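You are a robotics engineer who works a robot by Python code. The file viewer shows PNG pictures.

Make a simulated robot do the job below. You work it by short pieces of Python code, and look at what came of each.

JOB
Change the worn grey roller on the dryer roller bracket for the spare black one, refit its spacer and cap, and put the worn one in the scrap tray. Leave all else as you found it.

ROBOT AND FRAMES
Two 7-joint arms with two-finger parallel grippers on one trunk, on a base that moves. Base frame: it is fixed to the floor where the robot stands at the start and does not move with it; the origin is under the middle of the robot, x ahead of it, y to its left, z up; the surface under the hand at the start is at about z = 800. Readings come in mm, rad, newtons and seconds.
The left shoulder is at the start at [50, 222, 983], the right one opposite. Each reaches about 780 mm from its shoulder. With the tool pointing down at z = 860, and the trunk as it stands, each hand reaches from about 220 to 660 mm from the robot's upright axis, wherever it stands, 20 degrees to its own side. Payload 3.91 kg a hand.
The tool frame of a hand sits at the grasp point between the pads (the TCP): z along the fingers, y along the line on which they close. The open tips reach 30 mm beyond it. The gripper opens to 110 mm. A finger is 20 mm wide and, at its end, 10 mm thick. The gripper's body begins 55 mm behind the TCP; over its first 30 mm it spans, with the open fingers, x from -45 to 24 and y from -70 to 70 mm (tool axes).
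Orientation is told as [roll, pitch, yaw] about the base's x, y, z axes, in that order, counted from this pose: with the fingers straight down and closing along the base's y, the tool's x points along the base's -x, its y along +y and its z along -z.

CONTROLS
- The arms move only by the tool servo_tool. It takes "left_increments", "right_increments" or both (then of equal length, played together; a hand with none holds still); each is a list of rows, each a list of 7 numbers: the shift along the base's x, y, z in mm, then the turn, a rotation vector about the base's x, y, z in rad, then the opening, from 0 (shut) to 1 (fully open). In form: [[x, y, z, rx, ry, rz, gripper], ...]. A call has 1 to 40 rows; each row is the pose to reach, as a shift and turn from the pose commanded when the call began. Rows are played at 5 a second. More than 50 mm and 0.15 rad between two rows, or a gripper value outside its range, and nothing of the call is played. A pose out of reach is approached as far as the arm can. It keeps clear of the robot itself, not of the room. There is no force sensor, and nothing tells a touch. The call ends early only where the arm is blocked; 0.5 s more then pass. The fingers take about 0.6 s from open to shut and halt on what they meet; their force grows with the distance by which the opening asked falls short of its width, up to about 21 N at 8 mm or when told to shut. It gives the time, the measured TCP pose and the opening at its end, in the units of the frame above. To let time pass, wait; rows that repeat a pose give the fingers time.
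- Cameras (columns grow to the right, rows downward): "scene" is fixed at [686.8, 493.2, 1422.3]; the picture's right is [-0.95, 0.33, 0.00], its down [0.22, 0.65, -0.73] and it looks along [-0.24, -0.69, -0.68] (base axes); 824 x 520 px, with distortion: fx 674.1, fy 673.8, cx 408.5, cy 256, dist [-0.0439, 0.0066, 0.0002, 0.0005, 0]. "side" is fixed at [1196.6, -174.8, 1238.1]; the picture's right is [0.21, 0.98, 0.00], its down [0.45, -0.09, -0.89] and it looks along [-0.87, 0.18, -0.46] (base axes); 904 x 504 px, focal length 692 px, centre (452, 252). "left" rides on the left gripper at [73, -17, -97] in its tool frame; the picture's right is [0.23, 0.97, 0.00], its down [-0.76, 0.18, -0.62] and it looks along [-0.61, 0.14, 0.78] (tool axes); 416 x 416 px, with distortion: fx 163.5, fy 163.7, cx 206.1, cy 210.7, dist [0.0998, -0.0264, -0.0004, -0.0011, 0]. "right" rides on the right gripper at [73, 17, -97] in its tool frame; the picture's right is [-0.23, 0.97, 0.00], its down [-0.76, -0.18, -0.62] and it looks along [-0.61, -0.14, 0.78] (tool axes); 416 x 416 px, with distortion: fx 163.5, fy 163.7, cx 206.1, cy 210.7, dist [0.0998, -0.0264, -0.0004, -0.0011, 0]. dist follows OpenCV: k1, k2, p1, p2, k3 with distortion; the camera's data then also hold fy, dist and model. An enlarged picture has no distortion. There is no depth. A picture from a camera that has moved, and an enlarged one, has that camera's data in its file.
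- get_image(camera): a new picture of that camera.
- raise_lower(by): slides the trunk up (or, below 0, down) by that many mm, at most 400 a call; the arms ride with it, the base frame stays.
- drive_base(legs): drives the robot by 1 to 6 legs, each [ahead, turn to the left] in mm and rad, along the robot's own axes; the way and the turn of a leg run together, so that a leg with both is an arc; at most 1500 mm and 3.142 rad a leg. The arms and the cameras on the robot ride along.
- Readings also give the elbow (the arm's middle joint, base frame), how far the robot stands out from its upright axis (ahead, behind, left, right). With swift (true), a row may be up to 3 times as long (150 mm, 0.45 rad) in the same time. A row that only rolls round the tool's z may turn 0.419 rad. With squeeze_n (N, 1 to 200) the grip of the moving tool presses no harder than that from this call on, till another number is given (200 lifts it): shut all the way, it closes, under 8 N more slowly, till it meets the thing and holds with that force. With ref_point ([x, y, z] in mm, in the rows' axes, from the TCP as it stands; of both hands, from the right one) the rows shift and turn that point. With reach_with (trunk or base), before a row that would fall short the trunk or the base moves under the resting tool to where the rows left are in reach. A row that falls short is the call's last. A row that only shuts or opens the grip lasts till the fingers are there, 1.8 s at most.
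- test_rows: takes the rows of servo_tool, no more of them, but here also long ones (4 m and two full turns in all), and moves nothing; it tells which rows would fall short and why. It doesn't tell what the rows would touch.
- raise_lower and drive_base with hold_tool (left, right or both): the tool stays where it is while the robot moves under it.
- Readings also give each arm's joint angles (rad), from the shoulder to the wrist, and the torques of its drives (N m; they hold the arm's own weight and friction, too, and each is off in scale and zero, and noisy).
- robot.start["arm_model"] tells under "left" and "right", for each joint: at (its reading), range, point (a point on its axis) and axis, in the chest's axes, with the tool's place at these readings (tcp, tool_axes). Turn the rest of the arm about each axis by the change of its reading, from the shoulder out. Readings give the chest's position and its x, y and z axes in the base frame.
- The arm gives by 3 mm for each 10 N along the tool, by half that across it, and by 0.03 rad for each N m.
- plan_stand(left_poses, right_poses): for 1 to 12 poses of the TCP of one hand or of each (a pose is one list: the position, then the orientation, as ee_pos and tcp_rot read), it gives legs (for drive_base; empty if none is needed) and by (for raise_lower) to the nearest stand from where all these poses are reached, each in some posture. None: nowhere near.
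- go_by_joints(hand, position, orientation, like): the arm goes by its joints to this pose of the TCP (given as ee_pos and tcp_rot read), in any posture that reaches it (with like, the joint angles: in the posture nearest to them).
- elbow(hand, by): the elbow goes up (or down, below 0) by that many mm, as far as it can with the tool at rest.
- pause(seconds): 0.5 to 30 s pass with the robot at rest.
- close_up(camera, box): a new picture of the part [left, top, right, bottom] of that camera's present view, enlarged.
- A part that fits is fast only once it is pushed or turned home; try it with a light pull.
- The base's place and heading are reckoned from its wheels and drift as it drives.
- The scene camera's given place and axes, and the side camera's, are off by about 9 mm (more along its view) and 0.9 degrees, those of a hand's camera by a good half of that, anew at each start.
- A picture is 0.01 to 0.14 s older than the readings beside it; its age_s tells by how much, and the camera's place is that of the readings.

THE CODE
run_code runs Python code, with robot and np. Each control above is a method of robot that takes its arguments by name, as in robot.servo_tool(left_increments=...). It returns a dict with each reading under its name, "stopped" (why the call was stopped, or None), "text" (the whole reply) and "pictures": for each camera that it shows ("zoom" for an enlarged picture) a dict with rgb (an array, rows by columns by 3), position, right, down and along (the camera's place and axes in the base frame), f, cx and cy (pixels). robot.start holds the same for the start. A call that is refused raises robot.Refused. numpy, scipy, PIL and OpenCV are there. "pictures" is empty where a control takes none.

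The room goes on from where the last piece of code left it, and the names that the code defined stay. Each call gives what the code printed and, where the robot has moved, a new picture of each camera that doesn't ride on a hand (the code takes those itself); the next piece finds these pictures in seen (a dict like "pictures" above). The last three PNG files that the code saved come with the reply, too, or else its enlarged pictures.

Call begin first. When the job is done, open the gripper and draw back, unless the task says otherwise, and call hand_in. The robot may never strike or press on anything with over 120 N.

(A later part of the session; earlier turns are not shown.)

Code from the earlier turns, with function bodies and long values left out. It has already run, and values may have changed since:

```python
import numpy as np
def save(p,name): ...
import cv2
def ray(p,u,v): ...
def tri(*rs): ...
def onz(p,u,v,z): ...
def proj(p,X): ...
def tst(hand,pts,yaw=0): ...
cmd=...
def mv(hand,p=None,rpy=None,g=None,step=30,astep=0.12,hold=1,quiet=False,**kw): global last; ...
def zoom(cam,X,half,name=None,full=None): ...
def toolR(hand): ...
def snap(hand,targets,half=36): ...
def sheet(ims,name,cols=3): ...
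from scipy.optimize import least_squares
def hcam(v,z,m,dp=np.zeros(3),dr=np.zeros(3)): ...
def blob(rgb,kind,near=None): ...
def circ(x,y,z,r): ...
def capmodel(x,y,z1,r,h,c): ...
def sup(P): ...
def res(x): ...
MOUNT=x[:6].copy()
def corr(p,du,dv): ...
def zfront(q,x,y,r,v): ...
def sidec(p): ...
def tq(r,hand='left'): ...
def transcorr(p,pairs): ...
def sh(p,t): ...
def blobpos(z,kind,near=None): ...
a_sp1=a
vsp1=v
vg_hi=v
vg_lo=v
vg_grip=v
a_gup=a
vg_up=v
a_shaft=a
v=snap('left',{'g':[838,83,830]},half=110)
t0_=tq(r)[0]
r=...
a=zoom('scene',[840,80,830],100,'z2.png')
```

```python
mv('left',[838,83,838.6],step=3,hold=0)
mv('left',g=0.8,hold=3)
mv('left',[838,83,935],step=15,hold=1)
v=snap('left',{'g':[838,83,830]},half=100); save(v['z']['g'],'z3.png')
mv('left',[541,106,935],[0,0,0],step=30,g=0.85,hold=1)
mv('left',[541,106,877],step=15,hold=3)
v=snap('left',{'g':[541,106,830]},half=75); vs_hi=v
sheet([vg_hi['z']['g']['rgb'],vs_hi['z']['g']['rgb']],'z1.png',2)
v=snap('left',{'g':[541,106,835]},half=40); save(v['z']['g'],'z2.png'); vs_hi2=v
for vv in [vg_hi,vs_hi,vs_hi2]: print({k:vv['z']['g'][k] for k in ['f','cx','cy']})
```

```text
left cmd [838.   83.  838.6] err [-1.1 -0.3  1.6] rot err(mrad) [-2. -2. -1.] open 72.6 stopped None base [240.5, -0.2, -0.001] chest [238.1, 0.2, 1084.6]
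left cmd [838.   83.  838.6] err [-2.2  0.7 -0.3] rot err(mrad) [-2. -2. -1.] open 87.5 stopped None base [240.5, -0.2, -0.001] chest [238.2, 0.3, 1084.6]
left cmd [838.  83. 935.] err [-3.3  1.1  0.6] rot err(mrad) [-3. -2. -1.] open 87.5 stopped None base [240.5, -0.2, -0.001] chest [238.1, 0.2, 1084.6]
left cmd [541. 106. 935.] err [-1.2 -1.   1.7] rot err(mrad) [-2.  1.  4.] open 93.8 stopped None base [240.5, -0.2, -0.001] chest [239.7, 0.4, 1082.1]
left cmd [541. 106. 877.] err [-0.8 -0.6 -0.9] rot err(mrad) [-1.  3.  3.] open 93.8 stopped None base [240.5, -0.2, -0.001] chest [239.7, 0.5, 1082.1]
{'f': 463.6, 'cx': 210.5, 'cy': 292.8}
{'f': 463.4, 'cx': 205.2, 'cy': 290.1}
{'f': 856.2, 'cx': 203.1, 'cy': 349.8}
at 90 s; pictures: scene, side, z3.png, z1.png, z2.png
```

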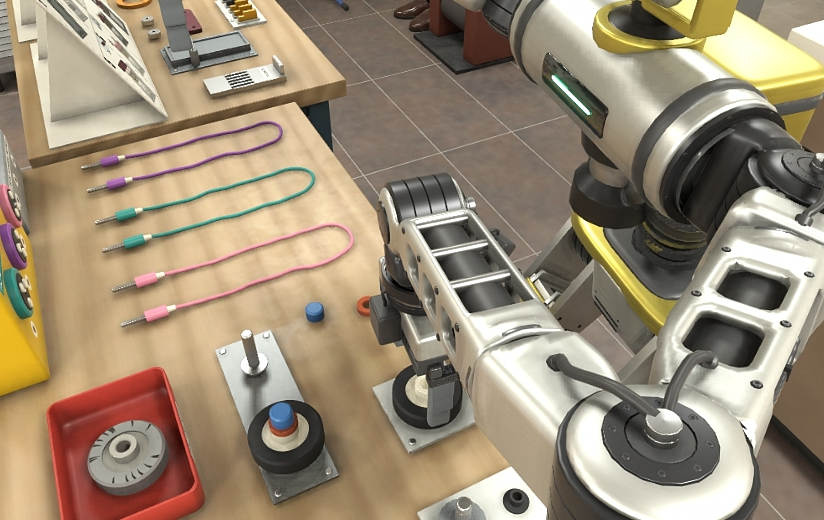

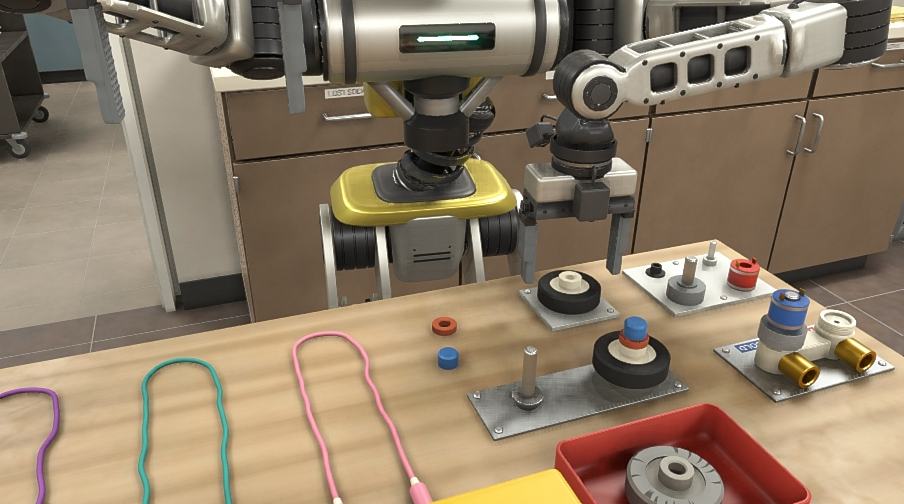

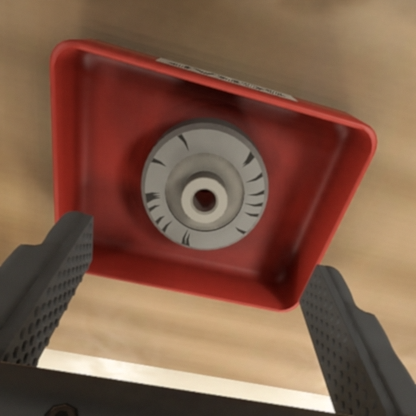

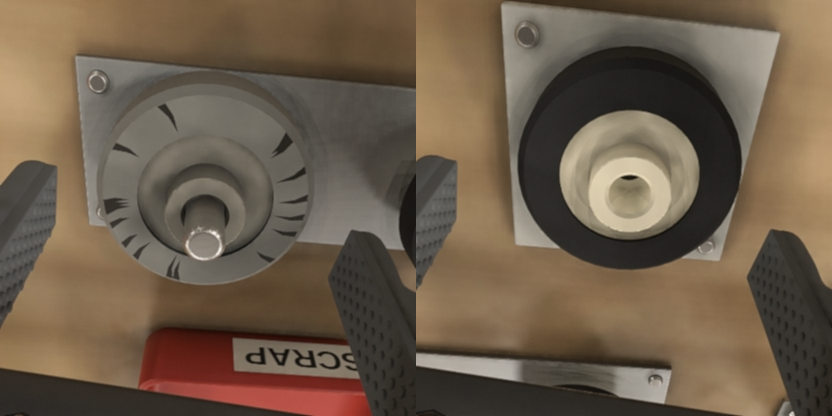

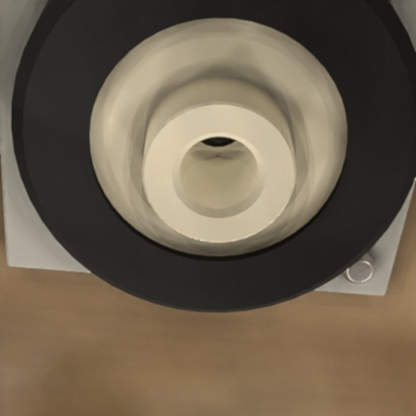

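```python
from scipy.ndimage import map_coordinates,gaussian_filter
def fitcirc(q,x,y,z,r,win=1.5,arcs=None,it=3,draw=None):
    g=gaussian_filter(q['rgb'].astype(float),(0.8,0.8,0))
    ang=np.linspace(0,2*np.pi,90,endpoint=False)
    if arcs is not None:
        deg=np.degrees(ang);ang=ang[np.any([((deg-a)%360)<=(b-a) for a,b in arcs],0)]
    for k in range(it):
        rr=np.linspace(r-win,r+win,41);pts=[];W=[]
        for t in ang:
            X=np.stack([x+rr*np.cos(t),y+rr*np.sin(t),np.full_like(rr,z)],1);uv=proj(q,X)
            if uv.min()<1 or uv[:,0].max()>g.shape[1]-2 or uv[:,1].max()>g.shape[0]-2: continue
            pr=np.stack([map_coordinates(g[...,c],[uv[:,1],uv[:,0]],order=3,prefilter=False) for c in range(3)],1)
            gr=np.linalg.norm(np.gradient(pr,axis=0),axis=1);j=np.argmax(gr[1:-1])+1
            pts.append(X[j,:2]);W.append(gr[j])
        pts=np.array(pts)
        s=least_squares(lambda p:np.hypot(pts[:,0]-p[0],pts[:,1]-p[1])-p[2],[x,y,r],loss='cauchy',f_scale=0.15)
        x,y,r=s.x;win=max(0.7,win*0.6)
    if draw is not None:
        P=proj(q,circ(x,y,z,r));draw.line([tuple(p) for p in P]+[tuple(P[0])],fill=(0,255,0))
    return np.array([x,y,r,np.median(abs(s.fun))])
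def HC(v,n='g'): return hcam(v,v['z'][n],MOUNT)
q=HC(vs_hi2);c=onz(q,219,172,840.3);print(c)
print('spare hub',fitcirc(q,c[0],c[1],840.3,13),'rim',fitcirc(q,c[0],c[1],830,23))
q=HC(vs_hi);print('spare hub',fitcirc(q,c[0],c[1],840.3,13),'rim',fitcirc(q,c[0],c[1],830,23))
for vv,dz in [(vg_hi,0),(vg_lo,0),(vg_grip,0),(vg_up,61)]:
    q=HC(vv);print('grey hub',fitcirc(q,701.2,5.2,848.5+dz,13),'rim',fitcirc(q,701.2,5.2,838.3+dz,23))
```

```text
[533.52 109.27 840.3 ]
spare hub [534.43 109.41  12.45   0.04] rim [533.99 109.34  22.13   0.07]
spare hub [534.33 109.32  12.49   0.06] rim [533.91 109.25  22.17   0.07]
grey hub [701.     5.64  12.56   0.1 ] rim [701.33   5.71  22.33   0.04]
grey hub [700.94   5.76  12.53   0.07] rim [701.37   5.92  22.26   0.04]
grey hub [701.22   5.2   12.57   0.06] rim [701.66   5.29  22.29   0.04]
grey hub [701.24   5.25  12.49   0.07] rim [701.65   5.28  22.3    0.03]
at 90 s; pictures: none, as the robot has not moved
```

```python
mv('left',[534.8,109.4,870],step=8,hold=1)
mv('left',[534.8,109.4,842.3],step=8,hold=3)
v=snap('left',{'g':[534.8,109.4,829.5]},half=75); vs_lo=v
q=HC(v);print('spare hub',fitcirc(q,534.8,109.4,839.8,12.5))
sheet([vg_lo['z']['g']['rgb'],vs_lo['z']['g']['rgb']],'z1.png',2)
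a=zoom('side',[535,109,825],50,'z2.png')
```

```text
left cmd [534.8 109.4 870. ] err [-1.6 -2.1 -1.3] rot err(mrad) [-1.  3.  3.] open 93.8 stopped None base [240.5, -0.2, -0.001] chest [239.7, 0.4, 1082.1]
left cmd [534.8 109.4 842.3] err [-1.9  0.6  0.3] rot err(mrad) [-1.  3.  3.] open 93.8 stopped None base [240.5, -0.2, -0.001] chest [239.6, 0.4, 1082.2]
spare hub [534.6  108.51  12.19   0.07]
at 92 s; pictures: scene, side, z1.png, z2.png
```

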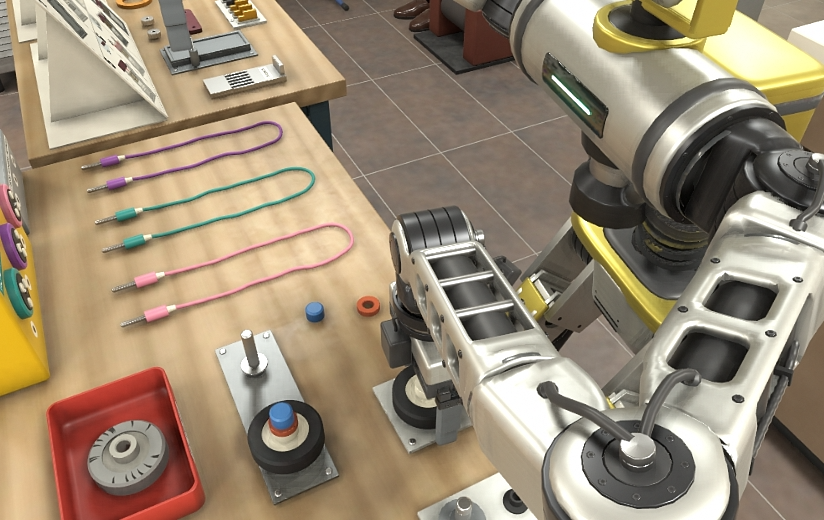

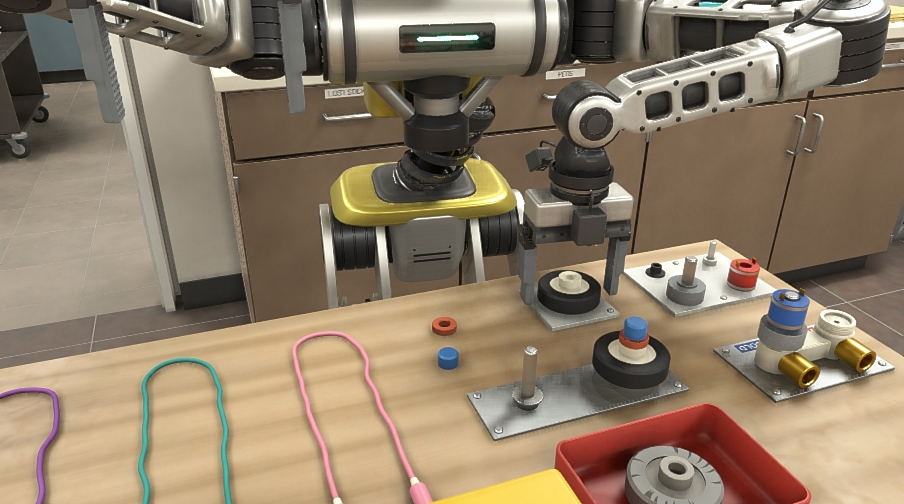

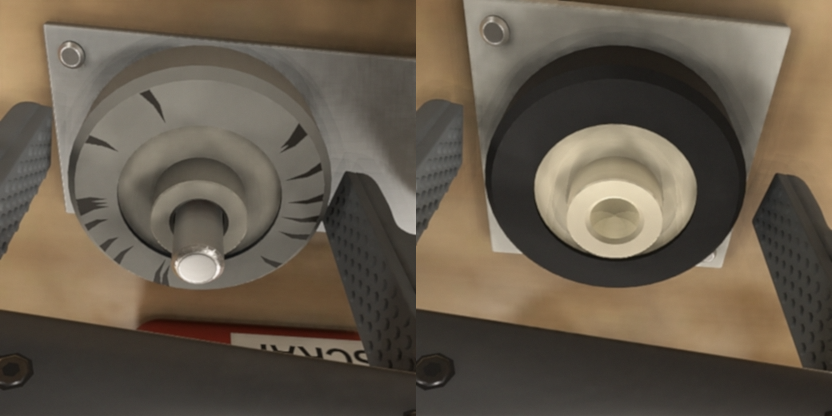

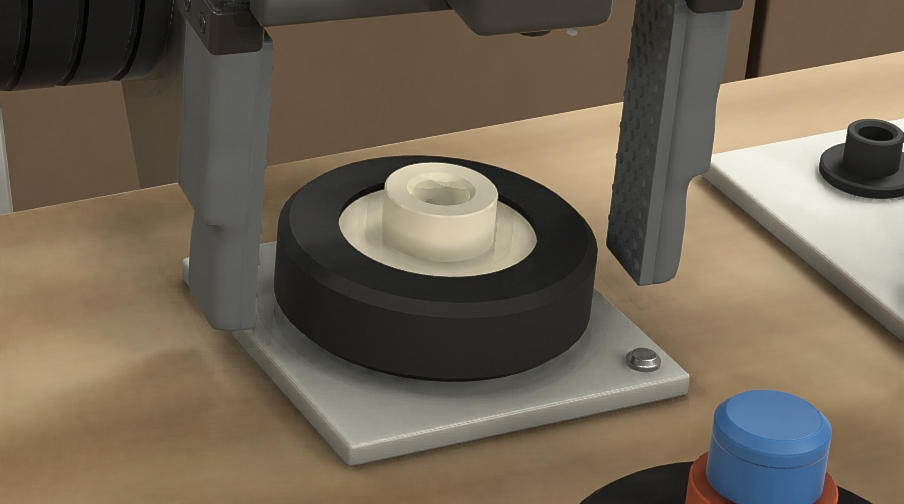

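```python
mv('left',[535.2,108.8,841.2],step=8,hold=3)
v=snap('left',{'g':[535.2,108.8,828.4]},half=75)
q=HC(v);print('spare hub',fitcirc(q,535.2,108.8,838.7,12.5),fitcirc(q,535.2,108.8,828.5,22.3))
r=mv('left',g=0.0,hold=4); print(tq(r))
v=snap('left',{'g':[535.2,108.8,828.4]},half=75); vs_grip=v
q=HC(v);print('spare hub',fitcirc(q,535.2,108.8,838.7,12.5),fitcirc(q,535.2,108.8,828.5,22.3))
r=mv('left',[535.2,108.8,850],step=2,hold=1); print(tq(r))
r=mv('left',[535.2,108.8,885],step=3,hold=2); print(tq(r))
v=snap('left',{'g':[535.2,108.8,872.2]},half=75); vs_up=v
q=HC(v);print('spare hub',fitcirc(q,535.2,108.8,882.5,12.5),fitcirc(q,535.2,108.8,872.3,22.3))
sheet([vg_up['z']['g']['rgb'],vs_up['z']['g']['rgb']],'z1.png',2)
a=zoom('side',[535,109,845],50,'z2.png')
```

```text
left cmd [535.2 108.8 841.2] err [-2.6  0.1 -0.4] rot err(mrad) [-1.  3.  3.] open 93.8 stopped None base [240.5, -0.2, -0.001] chest [239.7, 0.5, 1082.2]
spare hub [535.71 107.94  12.37   0.04] [535.16 107.88  21.84   0.11]
left cmd [535.2 108.8 841.2] err [-3.1  1.5 -0.3] rot err(mrad) [-1.  3.  3.] open 72.7 stopped None base [240.5, -0.2, -0.001] chest [239.7, 0.5, 1082.2]
[10.13  0.34  5.37  0.5  -0.13 -0.08  0.1 ]
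spare hub [535.14 108.81  12.35   0.07] [534.58 108.75  21.82   0.11]
left cmd [535.2 108.8 850. ] err [-1.9 -0.8 -0.7] rot err(mrad) [-1.  3.  3.] open 72.7 stopped None base [240.5, -0.2, -0.001] chest [239.7, 0.5, 1082.2]
[10.62  0.5   5.71  0.41 -0.13 -0.04  0.08]
left cmd [535.2 108.8 885. ] err [-1.4 -1.5  1. ] rot err(mrad) [-1.  3.  3.] open 72.7 stopped None base [240.5, -0.2, -0.001] chest [238.6, 0.3, 1085.1]
[10.45  0.41  5.59 -0.25 -0.16 -0.08  0.12]
spare hub [535.05 108.85  12.44   0.07] [534.6  108.78  21.81   0.1 ]
at 98 s; pictures: scene, side, z1.png, z2.png
```

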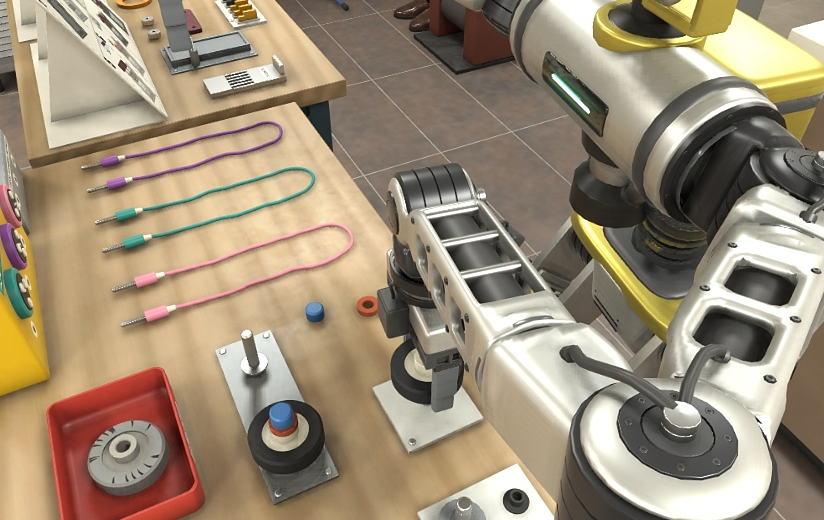

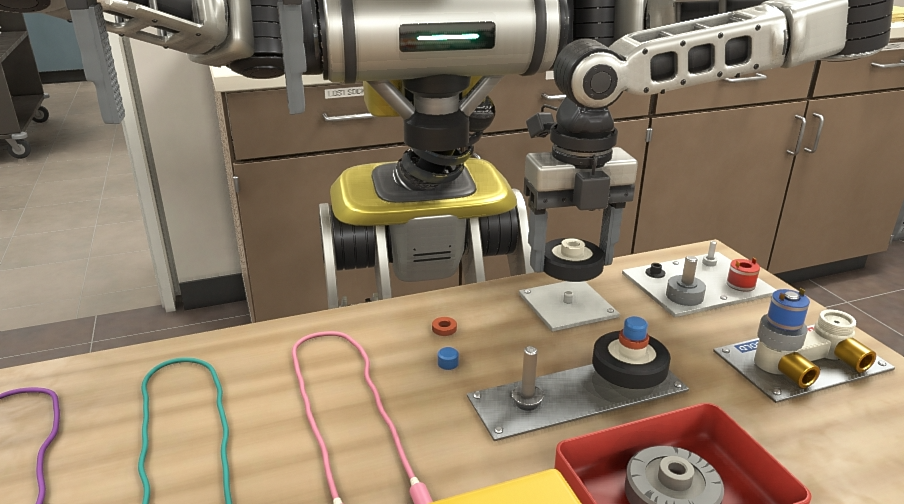

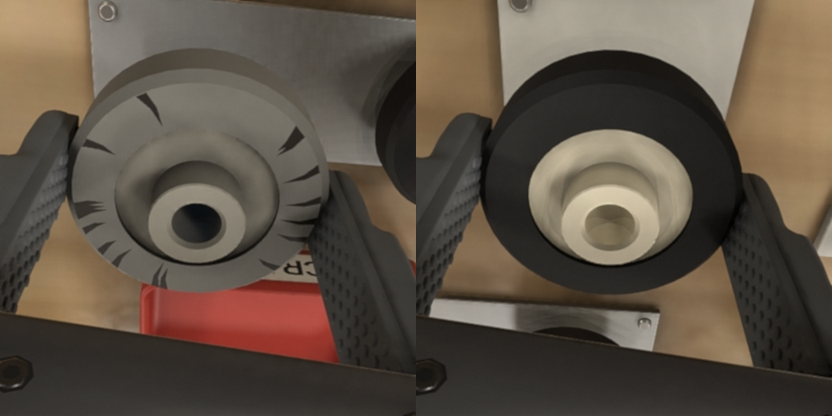

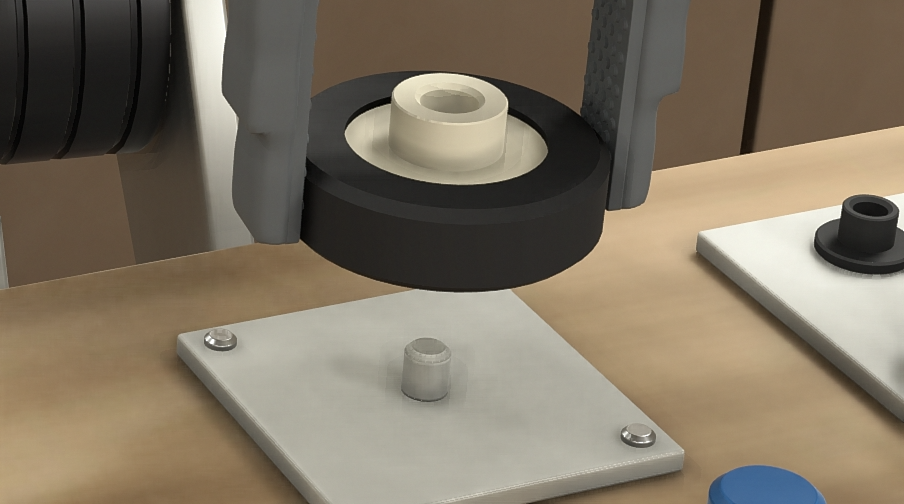

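```python
mv('left',[535.2,108.8,935],step=15,hold=0)
mv('left',[701.2,5.2,935],step=20,hold=1)
r=mv('left',[701.2,5.2,912],step=8,hold=3); print(tq(r))
a=zoom('side',[700,15,865],60); a_sup=a
v=snap('left',{'g':[701,5,838+61]},half=75); vs_over=v
sheet([vg_up['z']['g']['rgb'],vs_over['z']['g']['rgb']],'z1.png',2)
sheet([a_gup['rgb'],a_sup['rgb']],'z2.png',1)
def track(qa,qb,uv,z,hw=12,sr=25):
    # same world patch in two pictures, on plane z: returns apparent shift of b against a in mm
    X=onz(qa,*uv,z);s=0.1
    def rect(q,n):
        gx,gy=np.meshgrid(np.arange(-n,n+1)*s,np.arange(-n,n+1)*s,indexing='ij')
        P=proj(q,np.stack([X[0]+gx.ravel(),X[1]+gy.ravel(),np.full(gx.size,z)],1))
        g=q['rgb'].astype(np.float32).mean(2)
        return map_coordinates(g,[P[:,1],P[:,0]],order=1,mode='nearest').reshape(gx.shape).astype(np.float32)
    n=int(hw/s/2);m=int(4/s)
    Rr=cv2.matchTemplate(rect(qb,n+m),rect(qa,n),cv2.TM_CCOEFF_NORMED)
    i,j=np.unravel_index(np.argmax(Rr),Rr.shape)
    return np.array([(i-m)*s,(j-m)*s,Rr.max()])
print('screw shift',track(HC(vg_up),HC(vs_over),(108,13),806,hw=9))
q=HC(vs_over);print('spare hub',fitcirc(q,701.2,5.2,909.5,12.5))
```

```text
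left cmd [535.2 108.8 935. ] err [-1.8  0.   0.4] rot err(mrad) [-1.  3.  3.] open 72.7 stopped None base [240.5, -0.2, -0.001] chest [238.6, 0.3, 1085.1]
left cmd [701.2   5.2 935. ] err [-0.7 -0.4 -0.8] rot err(mrad) [-1.  3.  3.] open 72.7 stopped None base [240.5, -0.2, -0.001] chest [238.6, 0.3, 1084.7]
left cmd [701.2   5.2 912. ] err [-1.  -1.1 -0.1] rot err(mrad) [-1.  3.  3.] open 72.7 stopped None base [240.5, -0.2, -0.001] chest [238.7, 0.3, 1084.7]
[15.24  0.99  6.83 -0.98 -0.12 -0.02  0.1 ]
screw shift [-0.6  -1.2   0.99]
spare hub [700.96   5.25  12.46   0.07]
at 103 s; pictures: scene, side, z1.png, z2.png
```

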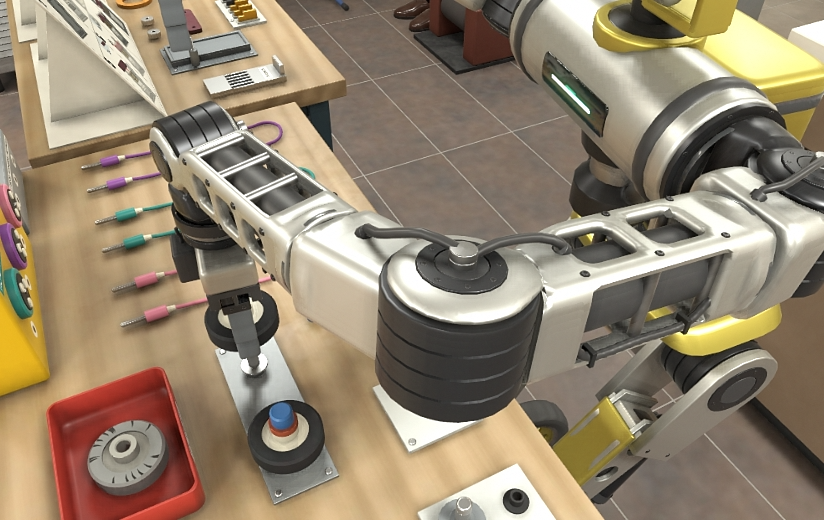

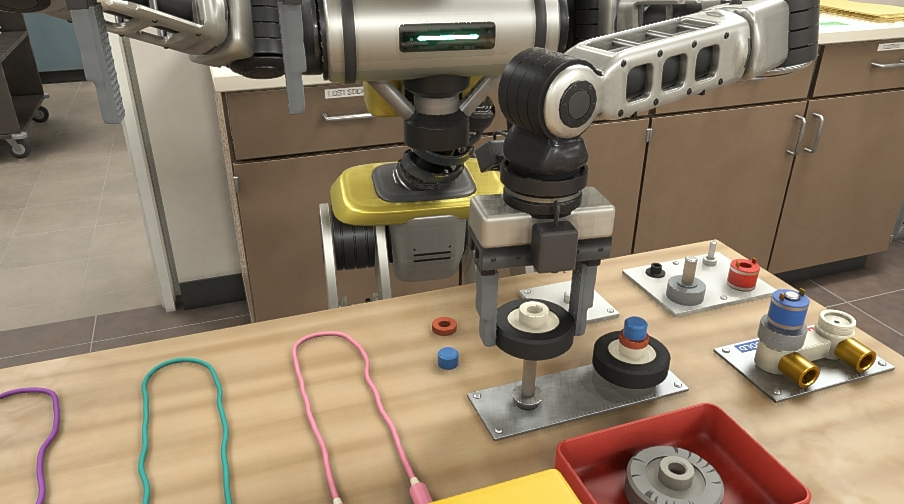

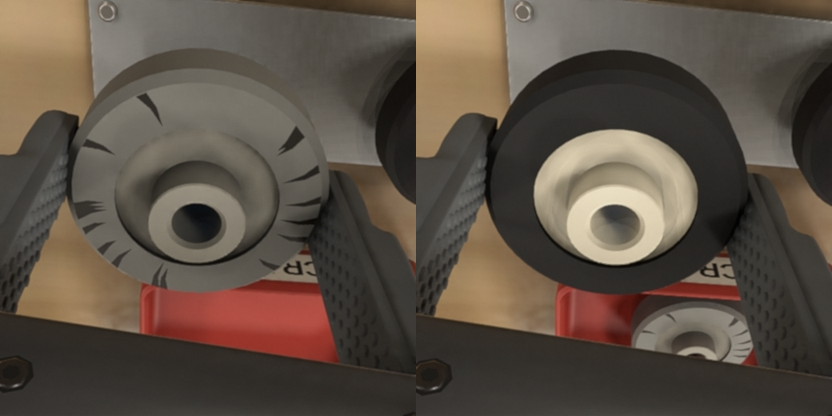

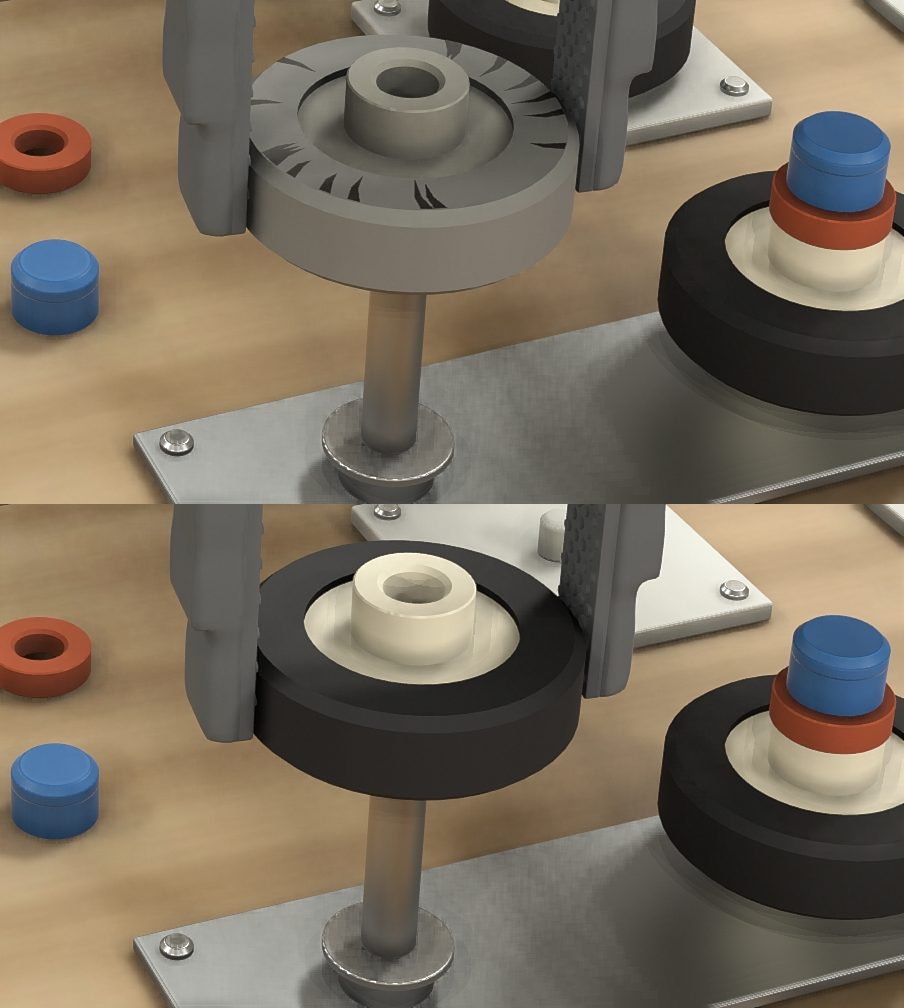

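```python
for nm,vv in [('hi',vg_hi),('lo',vg_lo),('grip',vg_grip)]:
    q=HC(vv);print(nm,'shaft top',fitcirc(q,701.2,5.2,866.3,4.4,win=0.8),'vs grip',track(HC(vg_grip),q,(70,54),806,hw=9))
print('up vs grip',track(HC(vg_grip),HC(vg_up),(70,54),806,hw=9),track(HC(vg_grip),HC(vg_up),(70,54),807.5,hw=9))
print('over vs grip',track(HC(vg_grip),HC(vs_over),(70,54),806,hw=9),track(HC(vg_grip),HC(vs_over),(70,54),807.5,hw=9))
q=sidec(a_shaft);print('side shaft',fitcirc(q,701.2,5.2,866.3,4.4,win=0.8),'washer',fitcirc(q,701.2,5.2,814.2,15,win=1.0,arcs=[(-100,100)]))
print('side grey',fitcirc(sidec(a_gup),701.2,5.2,909.5,12.5),'spare',fitcirc(sidec(a_sup),701.2,6.2,909.5,12.5))
```

```text
hi shaft top [700.39   5.41   5.14   0.07] vs grip [-0.2   0.    0.93]
lo shaft top [700.47   6.03   4.51   0.15] vs grip [-0.2   0.4   0.97]
grip shaft top [700.7    5.86   4.53   0.13] vs grip [0. 0. 1.]
up vs grip [0.7  0.7  0.81] [0.9  0.5  0.81]
over vs grip [ 0.1 -0.5  0.8] [ 0.3 -0.6  0.8]
side shaft [701.81   4.83   4.92   0.06] washer [701.72   4.64  14.73   0.06]
side grey [700.92   4.37  13.03   0.09] spare [701.21   5.68  12.65   0.04]
at 103 s; pictures: none, as the robot has not moved
```

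```python
XY=[701.1,4.8]
r=mv('left',XY+[906],step=2,hold=2); t0_=tq(r); print(t0_)
for zz in [903,901,899,896,892]:
    r=mv('left',XY+[zz],step=1,hold=2); print(tq(r))
    if tq(r)[0]<t0_[0]-2.5: print('contact');break
a=zoom('side',[700,15,865],60,'z1.png')
v=snap('left',{'g':[701,5,cmd['left']['p'][2]-13]},half=75); save(v['z']['g'],'z2.png')
q=HC(v);print('spare hub',fitcirc(q,*XY,cmd['left']['p'][2]-2.5,12.5))
```

```text
left cmd [701.1   4.8 906. ] err [-2.5 -0.2 -0.2] rot err(mrad) [-1.  3.  3.] open 72.7 stopped None base [240.5, -0.2, -0.001] chest [238.6, 0.3, 1084.7]
[14.51  1.33  6.82 -0.77 -0.14 -0.04  0.1 ]
left cmd [701.1   4.8 903. ] err [-0.5 -1.   0.2] rot err(mrad) [-1.  3.  3.] open 72.7 stopped None base [240.5, -0.2, -0.001] chest [238.6, 0.3, 1084.7]
[14.64  0.65  6.76 -0.93 -0.14 -0.04  0.1 ]
left cmd [701.1   4.8 901. ] err [-2.5  0.  -1.6] rot err(mrad) [-1.  3.  3.] open 72.7 stopped None base [240.5, -0.2, -0.001] chest [238.6, 0.3, 1084.7]
[14.73  0.41  6.72 -0.83 -0.12 -0.06  0.1 ]
left cmd [701.1   4.8 899. ] err [-1.8 -0.1  1.4] rot err(mrad) [1. 3. 3.] open 72.7 stopped None base [240.5, -0.2, -0.001] chest [238.4, 0.3, 1084.8]
[13.48  0.09  5.85 -0.88 -0.11 -0.17  0.1 ]
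left cmd [701.1   4.8 896. ] err [-2.6  0.1 -0.4] rot err(mrad) [1. 3. 3.] open 72.7 stopped None base [240.5, -0.3, -0.001] chest [238.7, 0.3, 1084.7]
[14.97  0.28  6.86 -0.81 -0.11 -0.06  0.11]
left cmd [701.1   4.8 892. ] err [-2.2  0.2 -0.3] rot err(mrad) [-1.  3.  3.] open 72.7 stopped None base [240.5, -0.2, -0.001] chest [238.7, 0.3, 1084.7]
[14.47  0.3   6.76 -0.97 -0.15 -0.05  0.08]
spare hub [700.9    4.85  12.44   0.07]
at 110 s; pictures: scene, side, z1.png, z2.png
```

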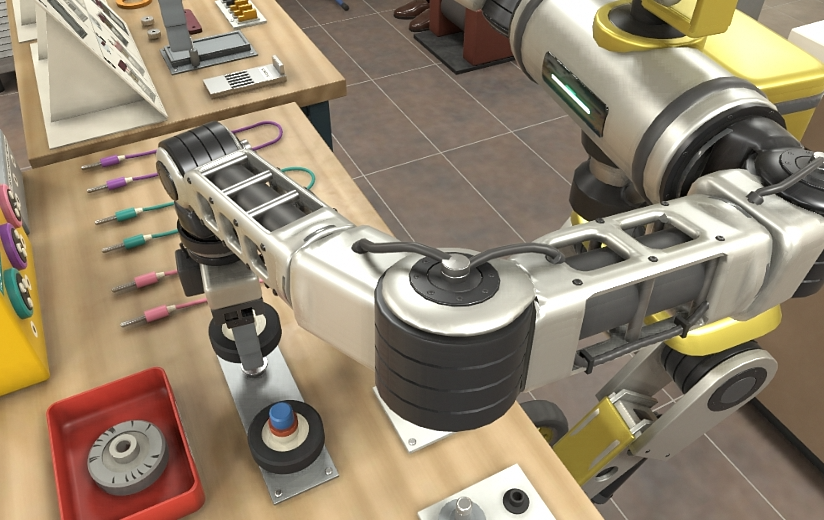

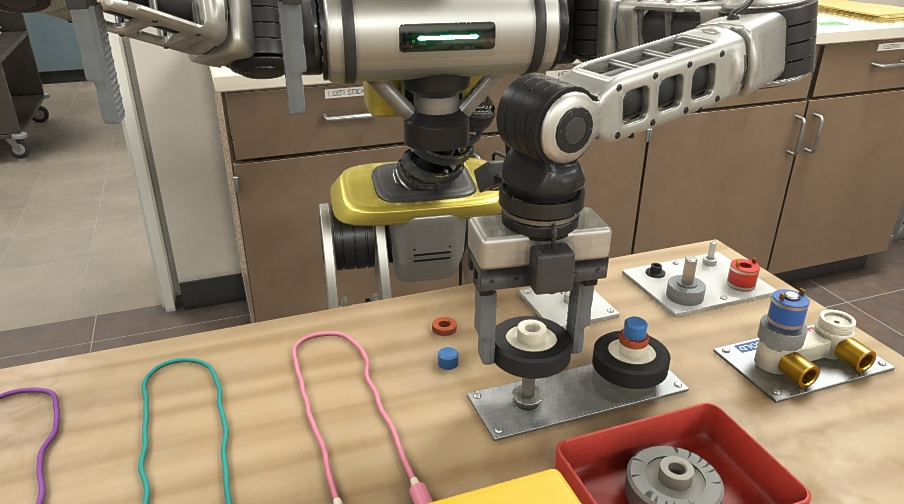

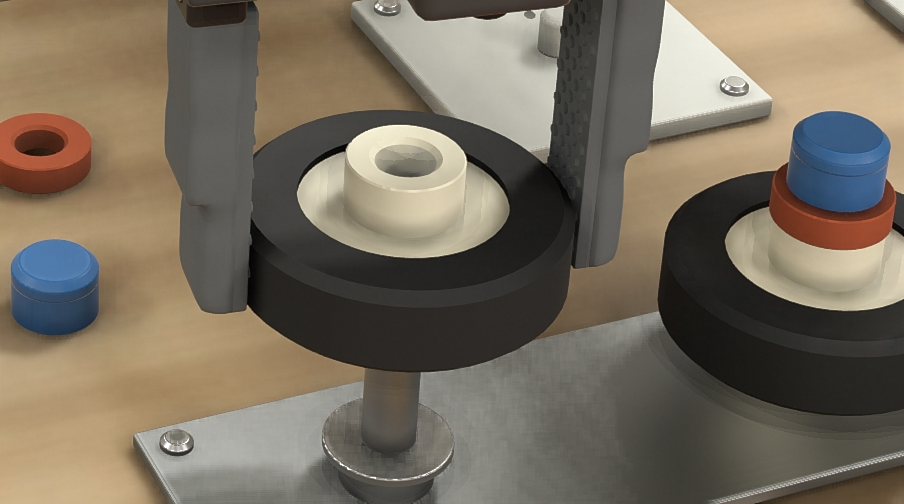

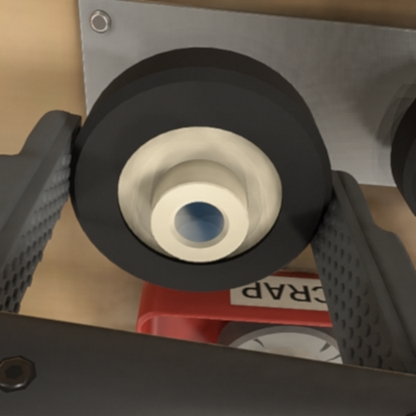

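```python
for zz in [884,876,868,860,855,852.5,851,849.7,848.5,847.5]:
    r=mv('left',XY+[zz],step=2,hold=2); print(tq(r))
    if tq(r)[0]<t0_[0]-2.2: print('contact');break
a=zoom('side',[700,15,840],60,'z1.png')
v=snap('left',{'g':[701,5,cmd['left']['p'][2]-13]},half=75); save(v['z']['g'],'z2.png')
print('side spare',fitcirc(sidec(a),701.2,5,848.5,12.7))
```

```text
left cmd [701.1   4.8 884. ] err [-1.4  0.6  0.7] rot err(mrad) [-1.  3.  3.] open 72.7 stopped None base [240.5, -0.2, -0.001] chest [238.6, 0.3, 1084.7]
[14.32  0.53  6.78 -0.7  -0.14 -0.1   0.1 ]
left cmd [701.1   4.8 876. ] err [-1.8  0.9  0.6] rot err(mrad) [1. 3. 3.] open 72.7 stopped None base [240.5, -0.2, -0.001] chest [238.6, 0.3, 1084.7]
[15.    0.5   6.83 -0.63 -0.12 -0.06  0.1 ]
left cmd [701.1   4.8 868. ] err [-0.8 -1.   0.2] rot err(mrad) [-1.  3.  3.] open 72.7 stopped None base [240.5, -0.3, -0.001] chest [239.3, 0.1, 1081.9]
[14.35  0.15  6.67 -1.   -0.19 -0.06  0.09]
left cmd [701.1   4.8 860. ] err [-2.3  0.2 -0.2] rot err(mrad) [-1.  3.  3.] open 72.7 stopped None base [240.5, -0.2, -0.001] chest [239.3, 0.2, 1081.9]
[14.58  0.6   6.76 -0.66 -0.07 -0.04  0.1 ]
left cmd [701.1   4.8 855. ] err [-1.9 -0.3  0.1] rot err(mrad) [-1.  3.  3.] open 72.7 stopped None base [240.5, -0.2, -0.001] chest [239.2, 0.2, 1081.9]
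[14.5   0.48  6.75 -0.57 -0.12 -0.08  0.11]
left cmd [701.1   4.8 852.5] err [-0.7 -0.3  0.5] rot err(mrad) [-1.  3.  3.] open 72.7 stopped None base [240.5, -0.2, -0.001] chest [239.2, 0.2, 1081.9]
[14.61  0.24  6.74 -0.67 -0.15 -0.04  0.1 ]
left cmd [701.1   4.8 851. ] err [-1.6 -0.7  1.4] rot err(mrad) [-1.  3.  3.] open 72.7 stopped None base [240.5, -0.2, -0.001] chest [239.2, 0.2, 1081.9]
[14.11  0.3   6.47 -0.75 -0.25 -0.16  0.1 ]
left cmd [701.1   4.8 849.7] err [-1.9  0.   1. ] rot err(mrad) [-1.  3.  3.] open 72.7 stopped None base [240.5, -0.2, -0.001] chest [239.2, 0.2, 1081.9]
[14.45  0.32  6.53 -0.62 -0.17 -0.09  0.1 ]
left cmd [701.1   4.8 848.5] err [-1.9  0.   2.2] rot err(mrad) [-1.  3.  3.] open 72.7 stopped None base [240.5, -0.2, -0.001] chest [239.0, 0.2, 1081.9]
[13.45  0.44  5.81 -0.53 -0.11 -0.15  0.1 ]
left cmd [701.1   4.8 847.5] err [-1.9  0.   3.2] rot err(mrad) [-1.  3.  3.] open 72.7 stopped None base [240.5, -0.2, -0.001] chest [238.9, 0.2, 1081.9]
[12.73  0.19  5.24 -0.45 -0.16 -0.22  0.11]
side spare [701.49   4.58  12.67   0.09]
at 120 s; pictures: scene, side, z1.png, z2.png
```

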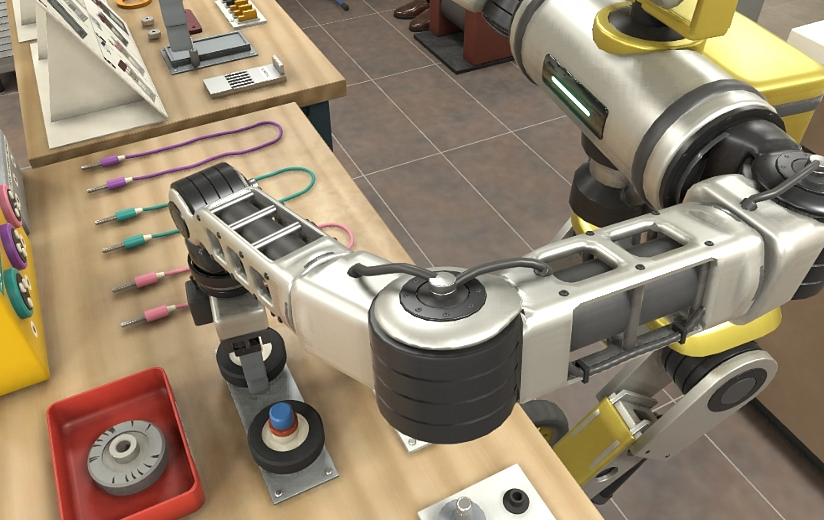

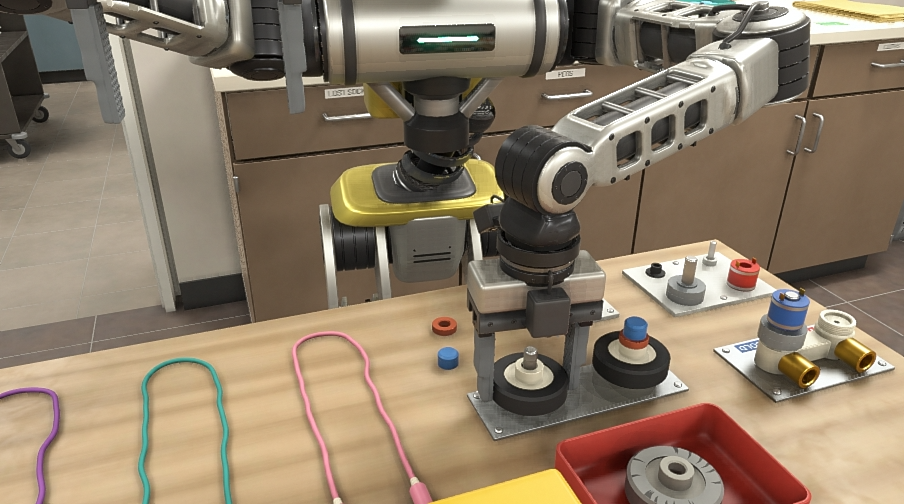

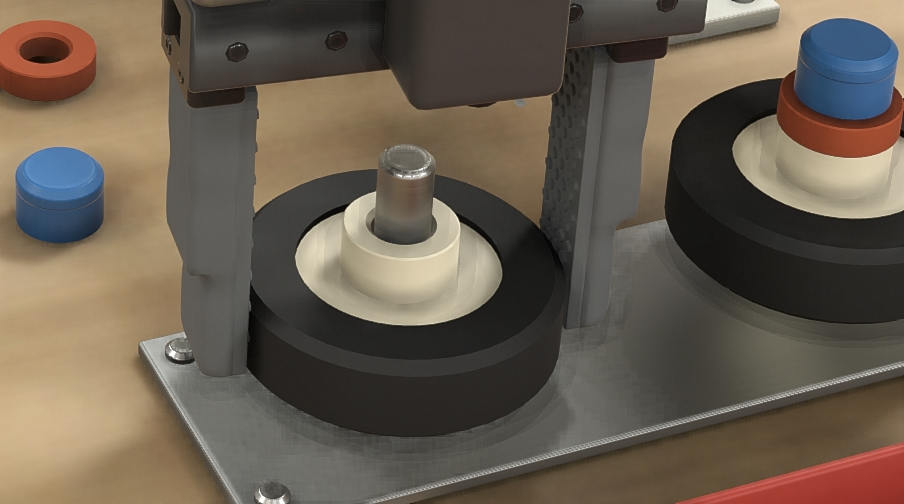

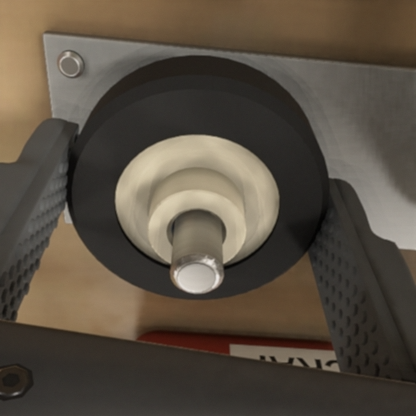

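```python
mv('left',XY+[850],step=2,hold=0)
mv('left',g=0.8,hold=3)
mv('left',XY+[915],step=12,hold=1)
a=zoom('side',[700,5,860],42,'z1.png')
mv('left',[555,-45,915],step=25,g=0.4,hold=1)
mv('left',[555,-45,850],step=15,hold=0)
r=mv('left',[555,-45,831],step=5,hold=3); print(tq(r))
v=snap('left',{'g':[555,-45,806.6]},half=42); vsp2=v
q=HC(vsp1);print('held before',fitcirc(q,701.2,5.2,856.5+25.6,14,arcs=[(130,230),(-50,50)]),fitcirc(q,701.2,5.2,856.5+25.6,7.5,win=1))
q=HC(v);print('now',fitcirc(q,555,-45,808.2,14,arcs=[(130,230),(-50,50)]),fitcirc(q,555,-45,808.2,7.5,win=1))
sheet([vsp1['z']['g']['rgb'],vsp2['z']['g']['rgb']],'z2.png',2)
a=zoom('side',[555,-45,810],42,'z3.png')
```

```text
left cmd [701.1   4.8 850. ] err [-1.9  0.   0.7] rot err(mrad) [-1.  3.  3.] open 72.7 stopped None base [240.5, -0.2, -0.001] chest [239.1, 0.2, 1081.8]
left cmd [701.1   4.8 850. ] err [-1.9  0.   0.7] rot err(mrad) [-1.  3.  3.] open 87.9 stopped None base [240.5, -0.2, -0.001] chest [239.2, 0.2, 1081.9]
left cmd [701.1   4.8 915. ] err [-1.7 -0.2 -0.7] rot err(mrad) [-1.  3.  3.] open 87.9 stopped None base [240.5, -0.2, -0.001] chest [239.2, 0.2, 1081.8]
left cmd [555. -45. 915.] err [-3.1 -1.1  0. ] rot err(mrad) [ 1. -1.  4.] open 43.9 stopped None base [240.5, -0.2, -0.001] chest [238.0, -0.8, 1085.9]
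left cmd [555. -45. 850.] err [-0.8 -0.7  1.1] rot err(mrad) [1. 0. 6.] open 43.9 stopped None base [240.5, -0.2, -0.001] chest [237.9, -0.9, 1085.9]
left cmd [555. -45. 831.] err [-3.5  0.6  0.8] rot err(mrad) [1. 0. 4.] open 43.9 stopped None base [240.5, -0.2, -0.001] chest [237.9, -0.8, 1085.9]
[11.63  1.03  6.33  0.08 -0.14 -0.05  0.11]
held before [700.84   5.26  13.41   0.03] [701.48   5.38   7.23   0.15]
now [554.03 -45.4   13.4    0.  ] [554.62 -45.22   7.22   0.11]
at 128 s; pictures: scene, side, z1.png, z2.png, z3.png
```

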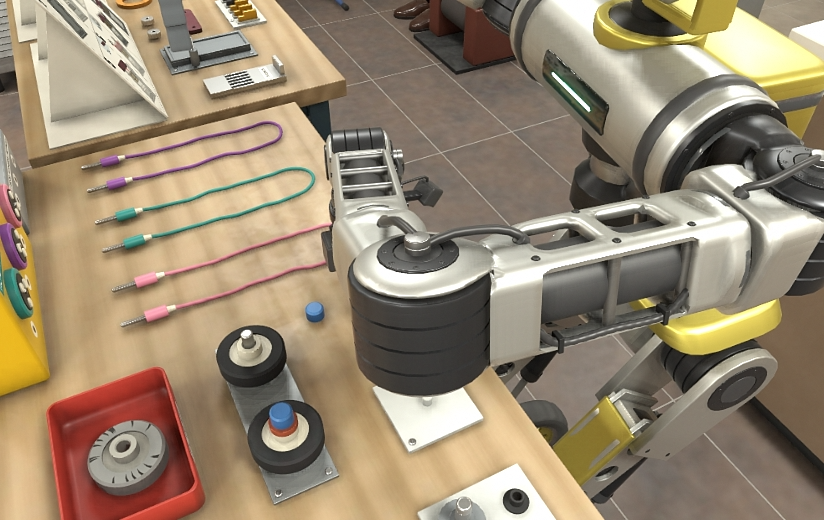

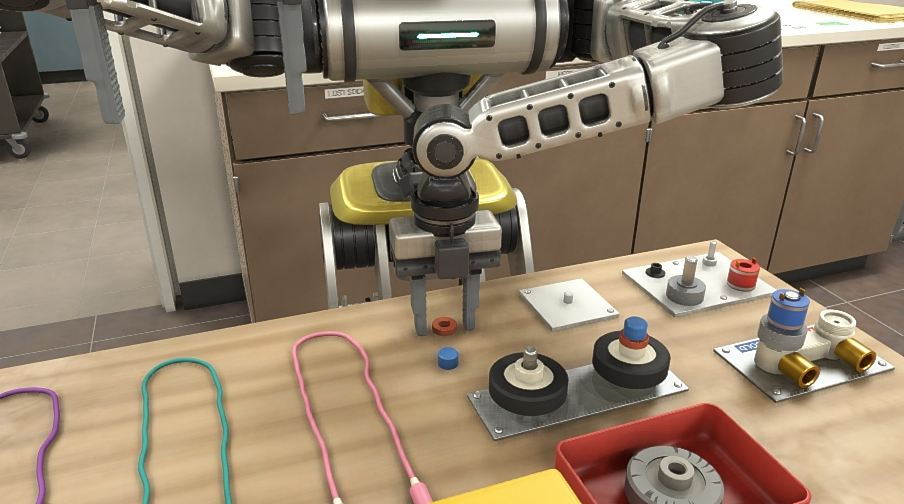

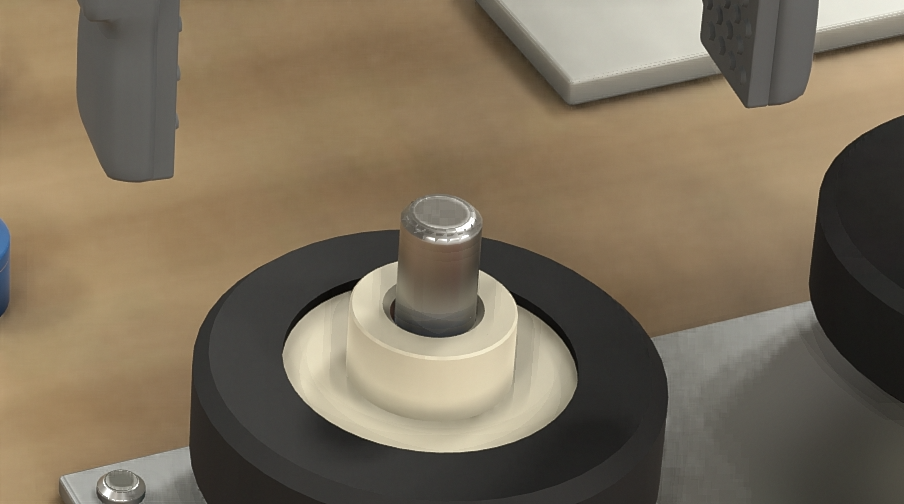

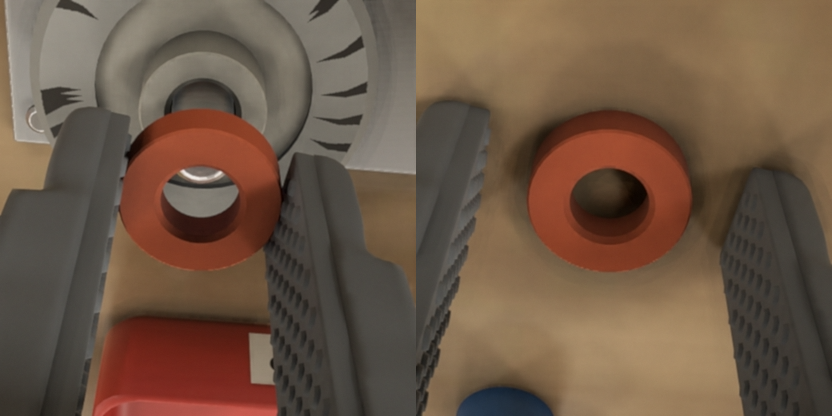

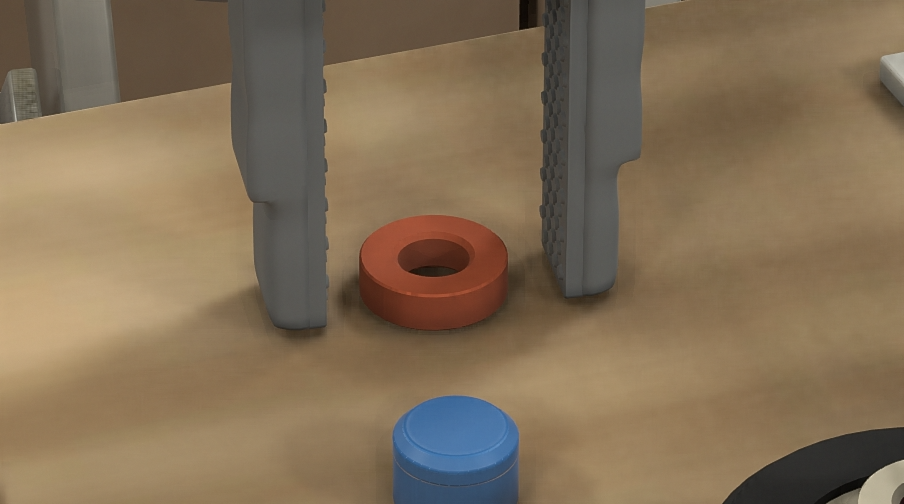

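```python
mv('left',[554.6,-45.3,830.8],step=5,hold=1)
r=mv('left',g=0.0,hold=4); print(tq(r))
mv('left',[554.6,-45.3,845],step=5,hold=0)
mv('left',[554.6,-45.3,920],step=15,hold=0)
mv('left',[701.2,5.2,920],step=20,hold=1)
r=mv('left',[701.2,5.2,905],step=5,hold=3); print(tq(r))
v=snap('left',{'g':[701,5,880]},half=42); vsp3=v
a=zoom('side',[700,5,860],42); a_sp3=a
q=HC(v);print('now',fitcirc(q,701.2,5.2,882.1,13.4,arcs=[(130,230),(-50,50)]),fitcirc(q,701.2,5.2,882.1,7.3,win=1))
for vv in [vsp1,vsp3]: print('hub',fitcirc(HC(vv),701.2,5.2,848.5,12.5,arcs=[(90,270)]))
print('screw',track(HC(vsp1),HC(vsp3),(34,120),806,hw=8))
for aa in [a_sp1,a_sp3]: print('side',fitcirc(sidec(aa),701.2,5.2,882.1,14,win=1.5))
sheet([vsp1['z']['g']['rgb'],vsp3['z']['g']['rgb']],'z1.png',2)
sheet([a_sp1['rgb'],a_sp3['rgb']],'z2.png',1)
```

```text
left cmd [554.6 -45.3 830.8] err [-3.1  1.   1.1] rot err(mrad) [1. 0. 4.] open 43.9 stopped None base [240.5, -0.2, -0.001] chest [237.9, -0.8, 1085.9]
left cmd [554.6 -45.3 830.8] err [-3.   0.7  1.2] rot err(mrad) [1. 0. 6.] open 26.7 stopped None base [240.5, -0.2, -0.001] chest [237.9, -0.8, 1085.9]
[11.69  0.5   6.25 -0.1  -0.16 -0.08  0.1 ]
left cmd [554.6 -45.3 845. ] err [-2.   0.3  0.5] rot err(mrad) [1. 0. 4.] open 26.7 stopped None base [240.5, -0.2, -0.001] chest [237.9, -0.8, 1085.9]
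left cmd [554.6 -45.3 920. ] err [-2.2  1.1 -0.2] rot err(mrad) [ 1. -1.  6.] open 26.7 stopped None base [240.5, -0.2, -0.001] chest [239.3, -0.7, 1082.5]
left cmd [701.2   5.2 920. ] err [-0.7  0.7  1. ] rot err(mrad) [1. 0. 4.] open 26.7 stopped None base [240.5, -0.2, -0.001] chest [239.3, -0.6, 1082.6]
left cmd [701.2   5.2 905. ] err [-1.6 -0.5  2.6] rot err(mrad) [1. 0. 6.] open 26.7 stopped None base [240.5, -0.2, -0.001] chest [239.3, -0.6, 1082.6]
[14.27  0.35  6.51 -0.96 -0.14 -0.04  0.09]
now [700.1    5.21  13.34   0.04] [701.1    5.44   6.84   0.24]
hub [701.17   5.36  12.63   0.01]
hub [700.57   5.47  12.54   0.05]
screw [ 1.5  -0.5   0.68]
side [700.44   5.55  13.58   0.1 ]
side [699.53   5.29  13.6    0.05]
at 136 s; pictures: scene, side, z1.png, z2.png
```

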